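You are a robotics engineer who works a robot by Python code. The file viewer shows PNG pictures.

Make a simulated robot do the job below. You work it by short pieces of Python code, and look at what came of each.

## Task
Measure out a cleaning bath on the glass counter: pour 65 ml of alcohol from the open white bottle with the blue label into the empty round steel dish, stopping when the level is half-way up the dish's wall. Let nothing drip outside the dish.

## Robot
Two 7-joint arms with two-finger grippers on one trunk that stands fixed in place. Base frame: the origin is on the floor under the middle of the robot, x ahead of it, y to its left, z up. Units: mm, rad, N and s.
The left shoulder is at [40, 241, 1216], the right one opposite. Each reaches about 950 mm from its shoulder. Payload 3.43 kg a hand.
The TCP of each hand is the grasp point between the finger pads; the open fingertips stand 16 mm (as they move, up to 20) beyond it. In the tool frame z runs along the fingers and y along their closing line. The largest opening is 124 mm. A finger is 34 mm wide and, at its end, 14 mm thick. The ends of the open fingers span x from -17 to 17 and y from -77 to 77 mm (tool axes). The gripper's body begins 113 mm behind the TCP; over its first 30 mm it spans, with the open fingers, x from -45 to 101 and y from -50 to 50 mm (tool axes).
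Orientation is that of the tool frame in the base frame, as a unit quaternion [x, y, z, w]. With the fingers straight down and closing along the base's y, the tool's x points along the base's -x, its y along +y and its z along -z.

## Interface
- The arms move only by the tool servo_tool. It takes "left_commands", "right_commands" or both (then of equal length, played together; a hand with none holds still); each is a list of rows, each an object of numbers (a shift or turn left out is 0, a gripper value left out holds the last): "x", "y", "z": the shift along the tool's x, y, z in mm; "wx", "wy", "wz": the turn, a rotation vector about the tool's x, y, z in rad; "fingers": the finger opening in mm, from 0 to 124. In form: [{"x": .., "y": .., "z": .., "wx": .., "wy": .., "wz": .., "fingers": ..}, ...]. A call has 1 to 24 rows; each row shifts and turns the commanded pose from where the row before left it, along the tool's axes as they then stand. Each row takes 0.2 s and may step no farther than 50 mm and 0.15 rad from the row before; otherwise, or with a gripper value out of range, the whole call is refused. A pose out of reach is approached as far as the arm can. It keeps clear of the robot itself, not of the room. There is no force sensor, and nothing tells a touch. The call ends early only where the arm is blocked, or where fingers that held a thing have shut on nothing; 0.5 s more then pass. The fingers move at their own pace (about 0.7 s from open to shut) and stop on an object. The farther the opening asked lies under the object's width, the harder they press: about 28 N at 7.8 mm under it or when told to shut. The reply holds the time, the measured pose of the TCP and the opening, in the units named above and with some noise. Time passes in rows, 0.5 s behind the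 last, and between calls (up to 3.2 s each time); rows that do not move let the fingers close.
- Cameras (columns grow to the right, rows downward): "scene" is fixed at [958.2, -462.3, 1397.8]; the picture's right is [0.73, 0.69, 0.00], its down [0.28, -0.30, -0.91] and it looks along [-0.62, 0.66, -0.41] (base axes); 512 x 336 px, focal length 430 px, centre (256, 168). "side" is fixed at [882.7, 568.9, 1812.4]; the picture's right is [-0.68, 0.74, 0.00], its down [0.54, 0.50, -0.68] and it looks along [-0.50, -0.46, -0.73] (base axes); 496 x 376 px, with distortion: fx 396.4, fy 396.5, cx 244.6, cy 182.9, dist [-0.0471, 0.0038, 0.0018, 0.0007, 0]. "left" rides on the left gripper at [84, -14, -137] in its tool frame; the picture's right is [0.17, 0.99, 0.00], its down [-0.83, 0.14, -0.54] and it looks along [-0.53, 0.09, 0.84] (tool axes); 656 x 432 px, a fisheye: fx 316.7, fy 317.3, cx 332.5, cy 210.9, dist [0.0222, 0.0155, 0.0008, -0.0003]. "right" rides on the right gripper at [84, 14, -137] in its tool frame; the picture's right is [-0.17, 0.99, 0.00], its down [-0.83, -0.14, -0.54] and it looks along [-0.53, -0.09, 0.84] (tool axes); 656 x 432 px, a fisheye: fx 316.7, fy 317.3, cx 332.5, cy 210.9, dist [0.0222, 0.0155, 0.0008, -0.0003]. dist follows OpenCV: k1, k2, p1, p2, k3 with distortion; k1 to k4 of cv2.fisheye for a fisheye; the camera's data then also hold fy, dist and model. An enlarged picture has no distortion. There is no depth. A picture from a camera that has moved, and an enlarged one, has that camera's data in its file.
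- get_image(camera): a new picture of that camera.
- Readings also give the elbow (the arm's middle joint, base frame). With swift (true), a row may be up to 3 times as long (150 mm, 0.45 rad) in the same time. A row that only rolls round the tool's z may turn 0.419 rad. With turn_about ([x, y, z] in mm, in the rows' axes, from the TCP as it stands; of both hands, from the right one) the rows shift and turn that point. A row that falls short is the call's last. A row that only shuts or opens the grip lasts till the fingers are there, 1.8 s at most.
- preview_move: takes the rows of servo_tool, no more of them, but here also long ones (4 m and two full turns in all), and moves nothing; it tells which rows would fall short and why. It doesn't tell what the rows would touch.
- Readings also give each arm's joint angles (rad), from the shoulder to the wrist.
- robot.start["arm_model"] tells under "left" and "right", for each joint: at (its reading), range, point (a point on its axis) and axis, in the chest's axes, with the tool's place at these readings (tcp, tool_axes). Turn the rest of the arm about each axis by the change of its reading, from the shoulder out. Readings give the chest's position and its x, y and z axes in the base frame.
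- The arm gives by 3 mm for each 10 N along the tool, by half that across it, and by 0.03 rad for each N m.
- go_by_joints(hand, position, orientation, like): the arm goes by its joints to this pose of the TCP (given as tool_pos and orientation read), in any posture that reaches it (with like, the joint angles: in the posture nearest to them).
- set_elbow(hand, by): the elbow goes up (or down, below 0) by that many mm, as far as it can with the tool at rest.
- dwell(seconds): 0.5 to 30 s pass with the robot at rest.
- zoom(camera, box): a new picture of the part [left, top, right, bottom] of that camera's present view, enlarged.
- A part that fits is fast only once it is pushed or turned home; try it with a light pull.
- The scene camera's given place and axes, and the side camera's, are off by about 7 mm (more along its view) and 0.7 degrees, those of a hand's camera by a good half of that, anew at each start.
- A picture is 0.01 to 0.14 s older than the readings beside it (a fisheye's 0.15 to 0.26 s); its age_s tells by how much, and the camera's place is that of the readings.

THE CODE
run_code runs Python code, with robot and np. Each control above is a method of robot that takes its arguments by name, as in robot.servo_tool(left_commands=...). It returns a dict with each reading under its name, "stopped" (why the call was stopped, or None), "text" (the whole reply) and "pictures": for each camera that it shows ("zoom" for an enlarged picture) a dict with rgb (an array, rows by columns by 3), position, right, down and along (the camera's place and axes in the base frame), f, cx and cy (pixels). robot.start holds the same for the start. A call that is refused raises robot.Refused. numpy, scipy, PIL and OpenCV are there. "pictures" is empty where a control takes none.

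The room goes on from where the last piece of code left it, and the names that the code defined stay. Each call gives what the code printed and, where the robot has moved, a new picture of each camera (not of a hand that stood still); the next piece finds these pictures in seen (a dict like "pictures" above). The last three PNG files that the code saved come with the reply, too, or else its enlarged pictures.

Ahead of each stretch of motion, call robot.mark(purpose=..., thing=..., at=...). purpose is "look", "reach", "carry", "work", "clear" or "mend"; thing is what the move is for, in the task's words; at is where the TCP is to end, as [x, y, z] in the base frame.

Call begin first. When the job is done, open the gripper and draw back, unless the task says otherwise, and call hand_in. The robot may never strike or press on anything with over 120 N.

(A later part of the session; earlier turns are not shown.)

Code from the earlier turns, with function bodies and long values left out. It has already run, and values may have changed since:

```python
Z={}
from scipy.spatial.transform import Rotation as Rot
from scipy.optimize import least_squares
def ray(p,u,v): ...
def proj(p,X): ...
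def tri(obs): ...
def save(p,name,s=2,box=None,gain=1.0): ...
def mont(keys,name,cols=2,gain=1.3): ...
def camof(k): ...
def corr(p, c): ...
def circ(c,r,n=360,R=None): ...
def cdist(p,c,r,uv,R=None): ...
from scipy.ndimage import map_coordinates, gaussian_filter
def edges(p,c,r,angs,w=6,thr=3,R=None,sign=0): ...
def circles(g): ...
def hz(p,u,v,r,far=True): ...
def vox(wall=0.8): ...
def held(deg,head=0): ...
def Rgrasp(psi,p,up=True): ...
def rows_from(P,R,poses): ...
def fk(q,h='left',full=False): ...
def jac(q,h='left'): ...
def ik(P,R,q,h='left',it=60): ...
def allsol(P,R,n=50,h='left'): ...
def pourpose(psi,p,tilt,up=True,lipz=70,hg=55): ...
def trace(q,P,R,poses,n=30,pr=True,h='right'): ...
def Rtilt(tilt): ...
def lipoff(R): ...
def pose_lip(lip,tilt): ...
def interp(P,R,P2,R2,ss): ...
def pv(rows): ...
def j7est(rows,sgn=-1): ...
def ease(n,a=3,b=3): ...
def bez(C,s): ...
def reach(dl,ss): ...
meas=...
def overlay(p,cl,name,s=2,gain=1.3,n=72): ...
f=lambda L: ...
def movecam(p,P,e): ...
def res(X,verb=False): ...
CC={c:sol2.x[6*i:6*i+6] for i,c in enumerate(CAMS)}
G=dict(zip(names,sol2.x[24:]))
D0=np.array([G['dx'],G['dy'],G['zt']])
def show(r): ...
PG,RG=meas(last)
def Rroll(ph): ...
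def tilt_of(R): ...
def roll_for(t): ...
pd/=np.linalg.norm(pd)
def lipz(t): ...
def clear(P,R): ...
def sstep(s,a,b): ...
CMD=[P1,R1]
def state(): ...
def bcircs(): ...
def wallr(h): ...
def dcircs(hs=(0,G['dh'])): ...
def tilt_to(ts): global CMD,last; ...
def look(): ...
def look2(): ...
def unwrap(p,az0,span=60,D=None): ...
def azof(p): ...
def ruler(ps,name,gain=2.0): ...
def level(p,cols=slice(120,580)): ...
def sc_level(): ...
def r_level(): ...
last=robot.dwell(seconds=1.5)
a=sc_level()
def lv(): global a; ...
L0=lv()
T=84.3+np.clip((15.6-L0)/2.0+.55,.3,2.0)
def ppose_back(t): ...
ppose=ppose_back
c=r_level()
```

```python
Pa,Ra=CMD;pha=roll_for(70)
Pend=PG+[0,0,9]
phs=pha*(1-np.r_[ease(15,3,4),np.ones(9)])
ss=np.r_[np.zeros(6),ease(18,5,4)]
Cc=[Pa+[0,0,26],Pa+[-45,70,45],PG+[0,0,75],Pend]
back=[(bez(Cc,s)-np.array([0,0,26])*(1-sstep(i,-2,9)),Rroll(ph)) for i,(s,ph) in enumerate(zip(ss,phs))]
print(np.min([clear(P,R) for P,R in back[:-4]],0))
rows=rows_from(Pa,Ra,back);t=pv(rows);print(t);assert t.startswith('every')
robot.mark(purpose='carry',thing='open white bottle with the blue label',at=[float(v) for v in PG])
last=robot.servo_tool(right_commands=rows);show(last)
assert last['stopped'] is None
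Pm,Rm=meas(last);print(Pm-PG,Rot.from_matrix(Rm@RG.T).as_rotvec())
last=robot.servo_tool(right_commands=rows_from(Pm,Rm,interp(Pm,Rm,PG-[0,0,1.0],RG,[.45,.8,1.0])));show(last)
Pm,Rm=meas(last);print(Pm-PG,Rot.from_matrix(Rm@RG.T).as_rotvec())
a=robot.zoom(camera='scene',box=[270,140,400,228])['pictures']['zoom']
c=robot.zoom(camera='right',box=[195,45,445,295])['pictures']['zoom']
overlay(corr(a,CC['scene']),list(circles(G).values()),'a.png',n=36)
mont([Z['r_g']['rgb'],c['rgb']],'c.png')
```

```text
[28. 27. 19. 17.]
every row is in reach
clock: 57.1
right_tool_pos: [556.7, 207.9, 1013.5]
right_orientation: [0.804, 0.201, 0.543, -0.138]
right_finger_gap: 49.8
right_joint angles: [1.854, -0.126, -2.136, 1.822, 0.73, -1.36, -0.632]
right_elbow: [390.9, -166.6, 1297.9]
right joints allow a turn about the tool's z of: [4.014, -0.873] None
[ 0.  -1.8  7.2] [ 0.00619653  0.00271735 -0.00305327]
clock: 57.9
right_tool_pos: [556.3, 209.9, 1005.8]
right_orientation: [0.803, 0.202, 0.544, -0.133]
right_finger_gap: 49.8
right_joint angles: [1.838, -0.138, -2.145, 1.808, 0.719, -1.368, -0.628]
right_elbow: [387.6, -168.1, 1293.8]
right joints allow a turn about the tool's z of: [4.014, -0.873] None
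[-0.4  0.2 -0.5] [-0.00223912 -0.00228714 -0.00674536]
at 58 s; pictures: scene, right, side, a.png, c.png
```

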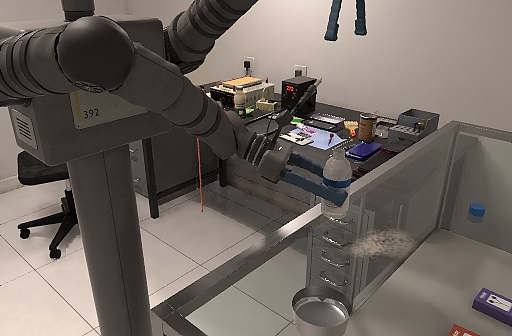

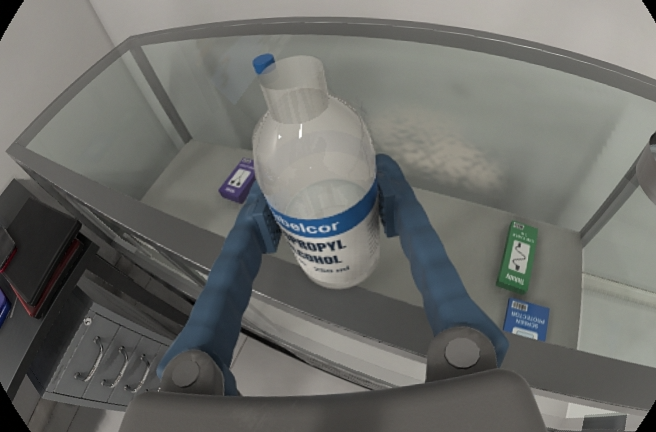

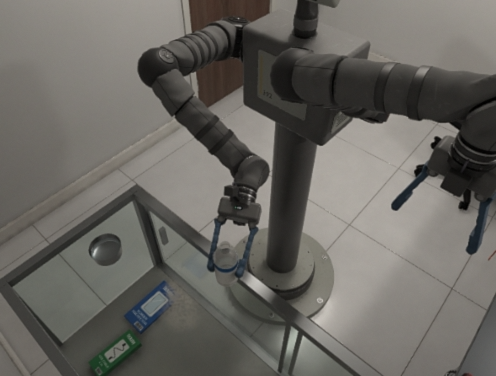

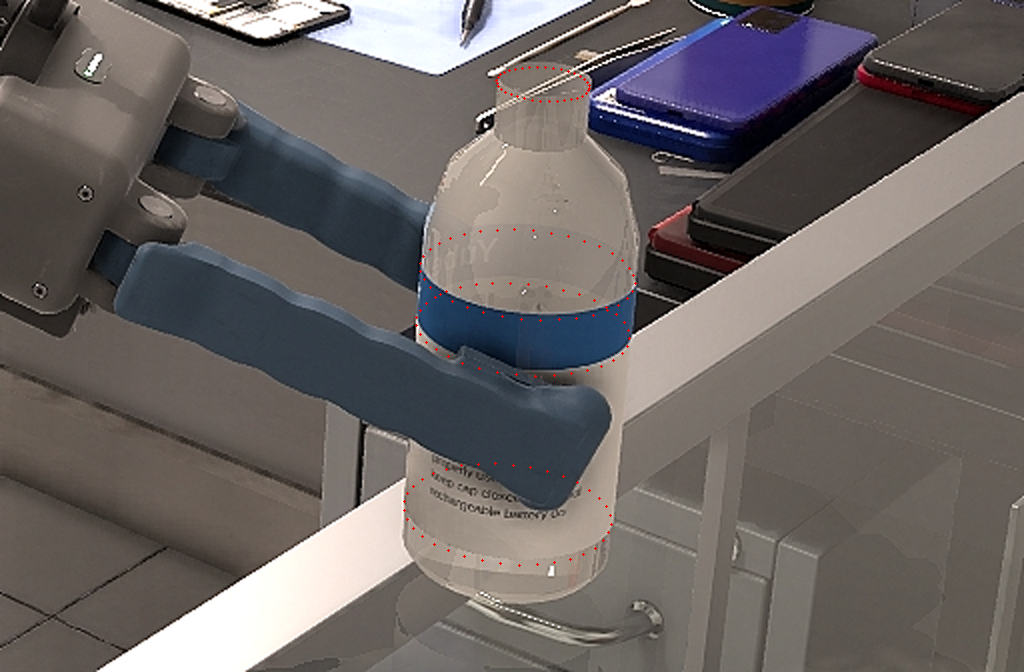

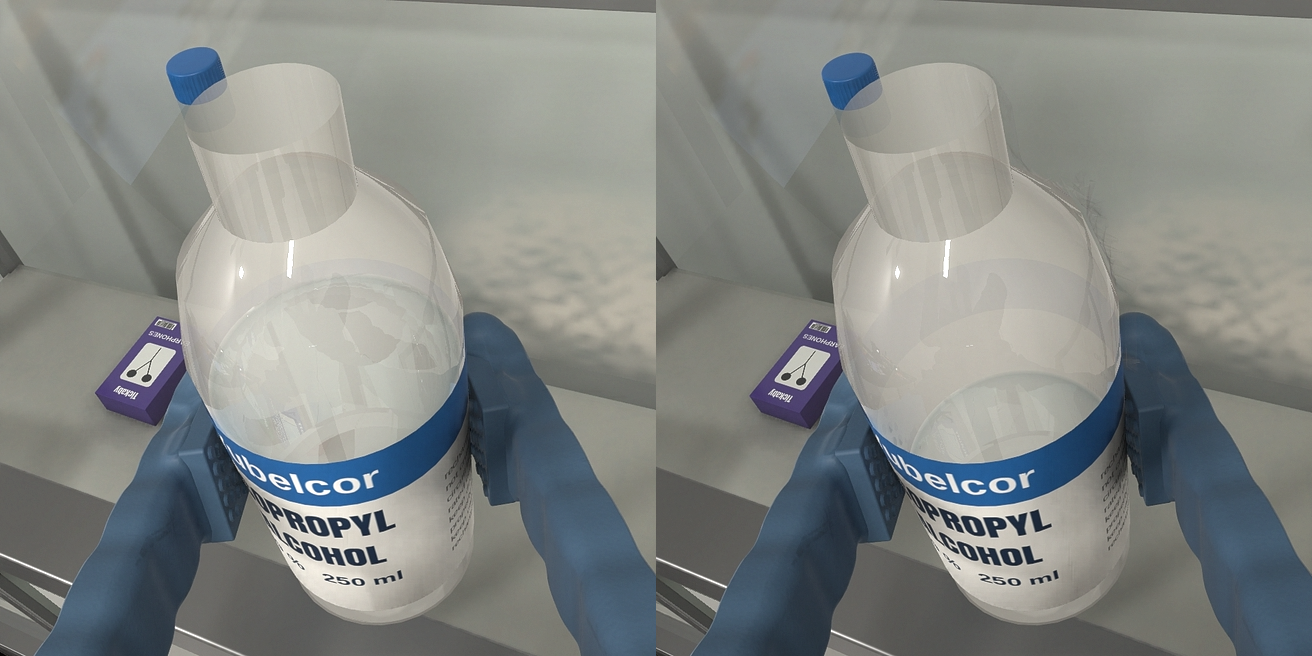

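```python
c_after=c
Pm,Rm=meas(last);Pl=Pm-[0,0,2.2];Pout=Pl-112*Rm[:,2]+[0,0,22]
rows=rows_from(Pm,Rm,[(Pl,Rm),(Pl,Rm)])+[{'fingers':80}]
ss=ease(7,2,2)
rows+=rows_from(Pl,Rm,[(P,R,min(124,92+80*s)) for (P,R),s in zip(interp(Pl,Rm,Pout,Rm,ss),ss)])
t=pv(rows);print(t);assert t.startswith('every')
robot.mark(purpose='clear',thing='open white bottle with the blue label',at=[float(v) for v in Pout])
last=robot.servo_tool(right_commands=rows);show(last)
pg=corr(Z['r_g'],CC['right'])
h0=least_squares(hz(pg,360,277,26),[78]).x[0];h1=least_squares(hz(pg,384,371,26),[46]).x[0]
print('bottle level',h0,h1,'poured ml',np.pi*25.8**2*(h0-h1)/1000)
a=robot.zoom(camera='scene',box=[276,276,368,336])['pictures']['zoom']
b=robot.zoom(camera='side',box=[70,222,140,276])['pictures']['zoom']
ruler([corr(a,CC['scene']),corr(b,CC['side'])],'c.png')
a2=robot.zoom(camera='scene',box=[220,130,512,336])['pictures']['zoom']
b2=robot.zoom(camera='side',box=[60,190,260,340])['pictures']['zoom']
c2=robot.zoom(camera='right',box=[240,35,415,210])['pictures']['zoom']
d2=robot.zoom(camera='right',box=[520,70,654,204])['pictures']['zoom']
mont([a['rgb'],b['rgb'],a2['rgb'],b2['rgb']],'a.png');mont([c2['rgb'],d2['rgb']],'b.png')
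```

```text
every row is in reach
clock: 60.7
right_tool_pos: [465.1, 161.8, 1068.3]
right_orientation: [0.803, 0.202, 0.544, -0.134]
right_finger_gap: 123.6
right_joint angles: [1.983, -0.051, -2.03, 2.196, 0.948, -1.679, -0.468]
right_elbow: [379.6, -197.0, 1349.7]
right joints allow a turn about the tool's z of: [4.538, -1.222] None
bottle level 79.49004860229655 46.6859271738576 poured ml 68.59898587949685
at 61 s; pictures: scene, right, side, c.png, a.png, b.png
```

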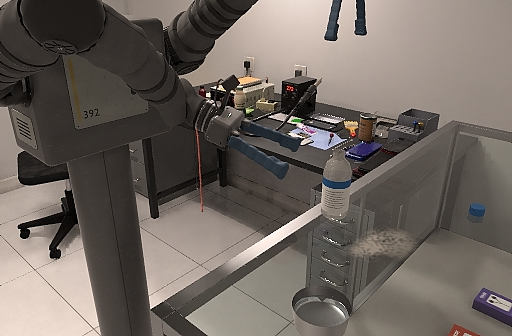

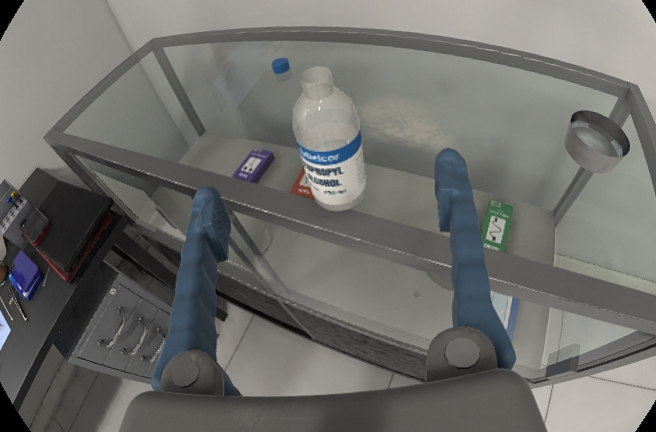

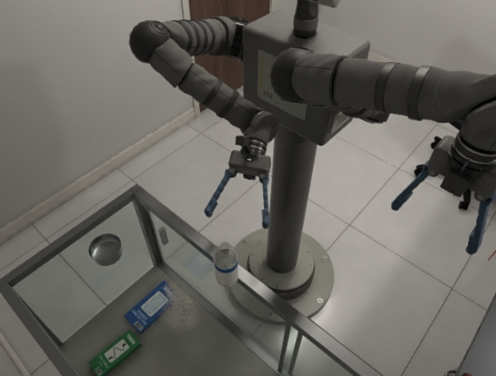

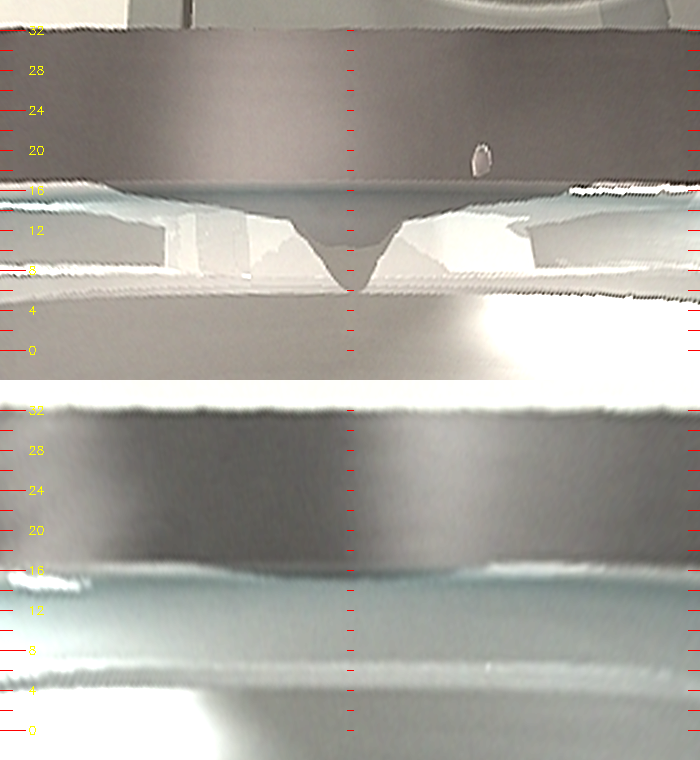

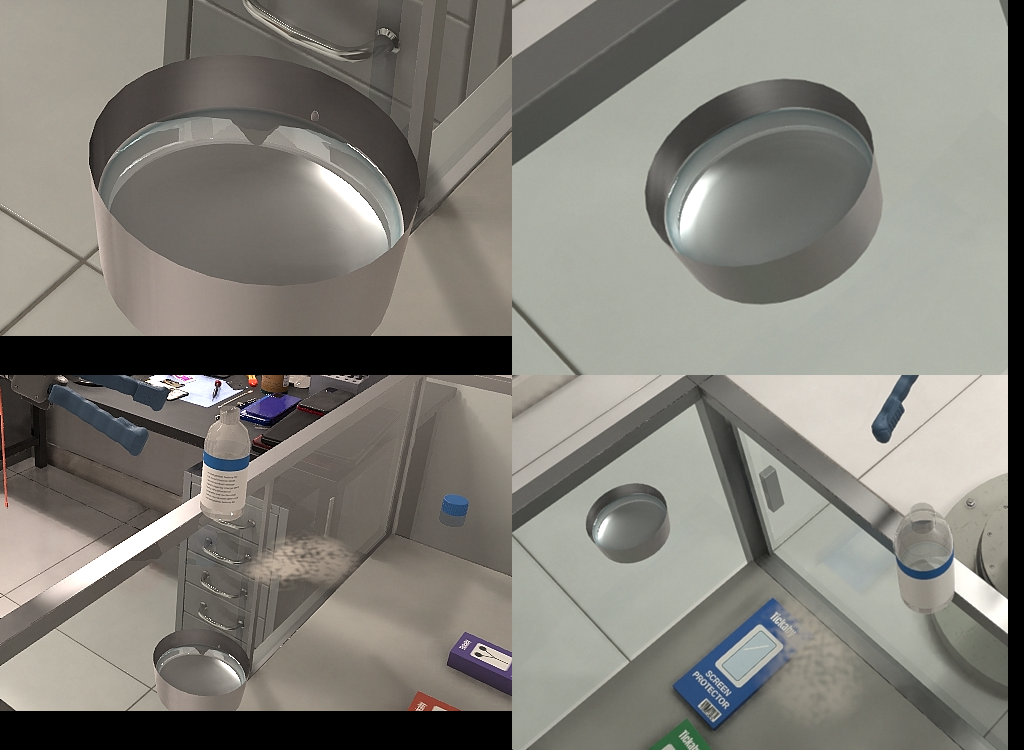

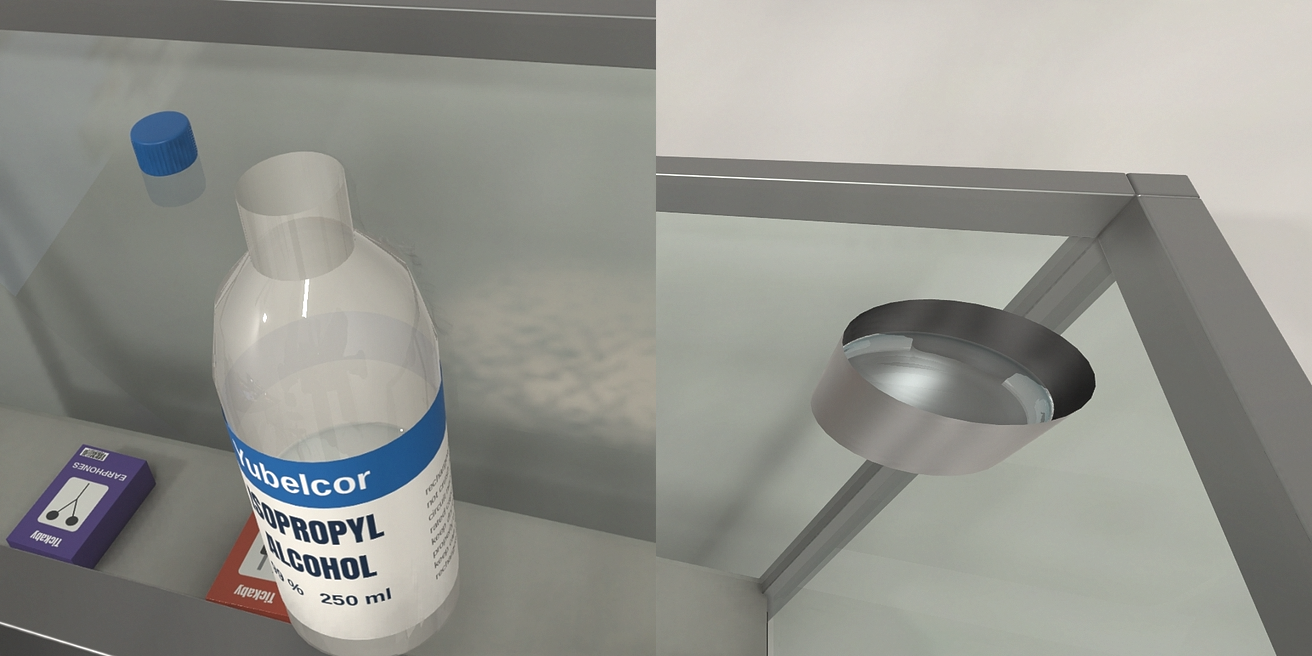

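Request:
hand_in()

```text
Handed in.
```

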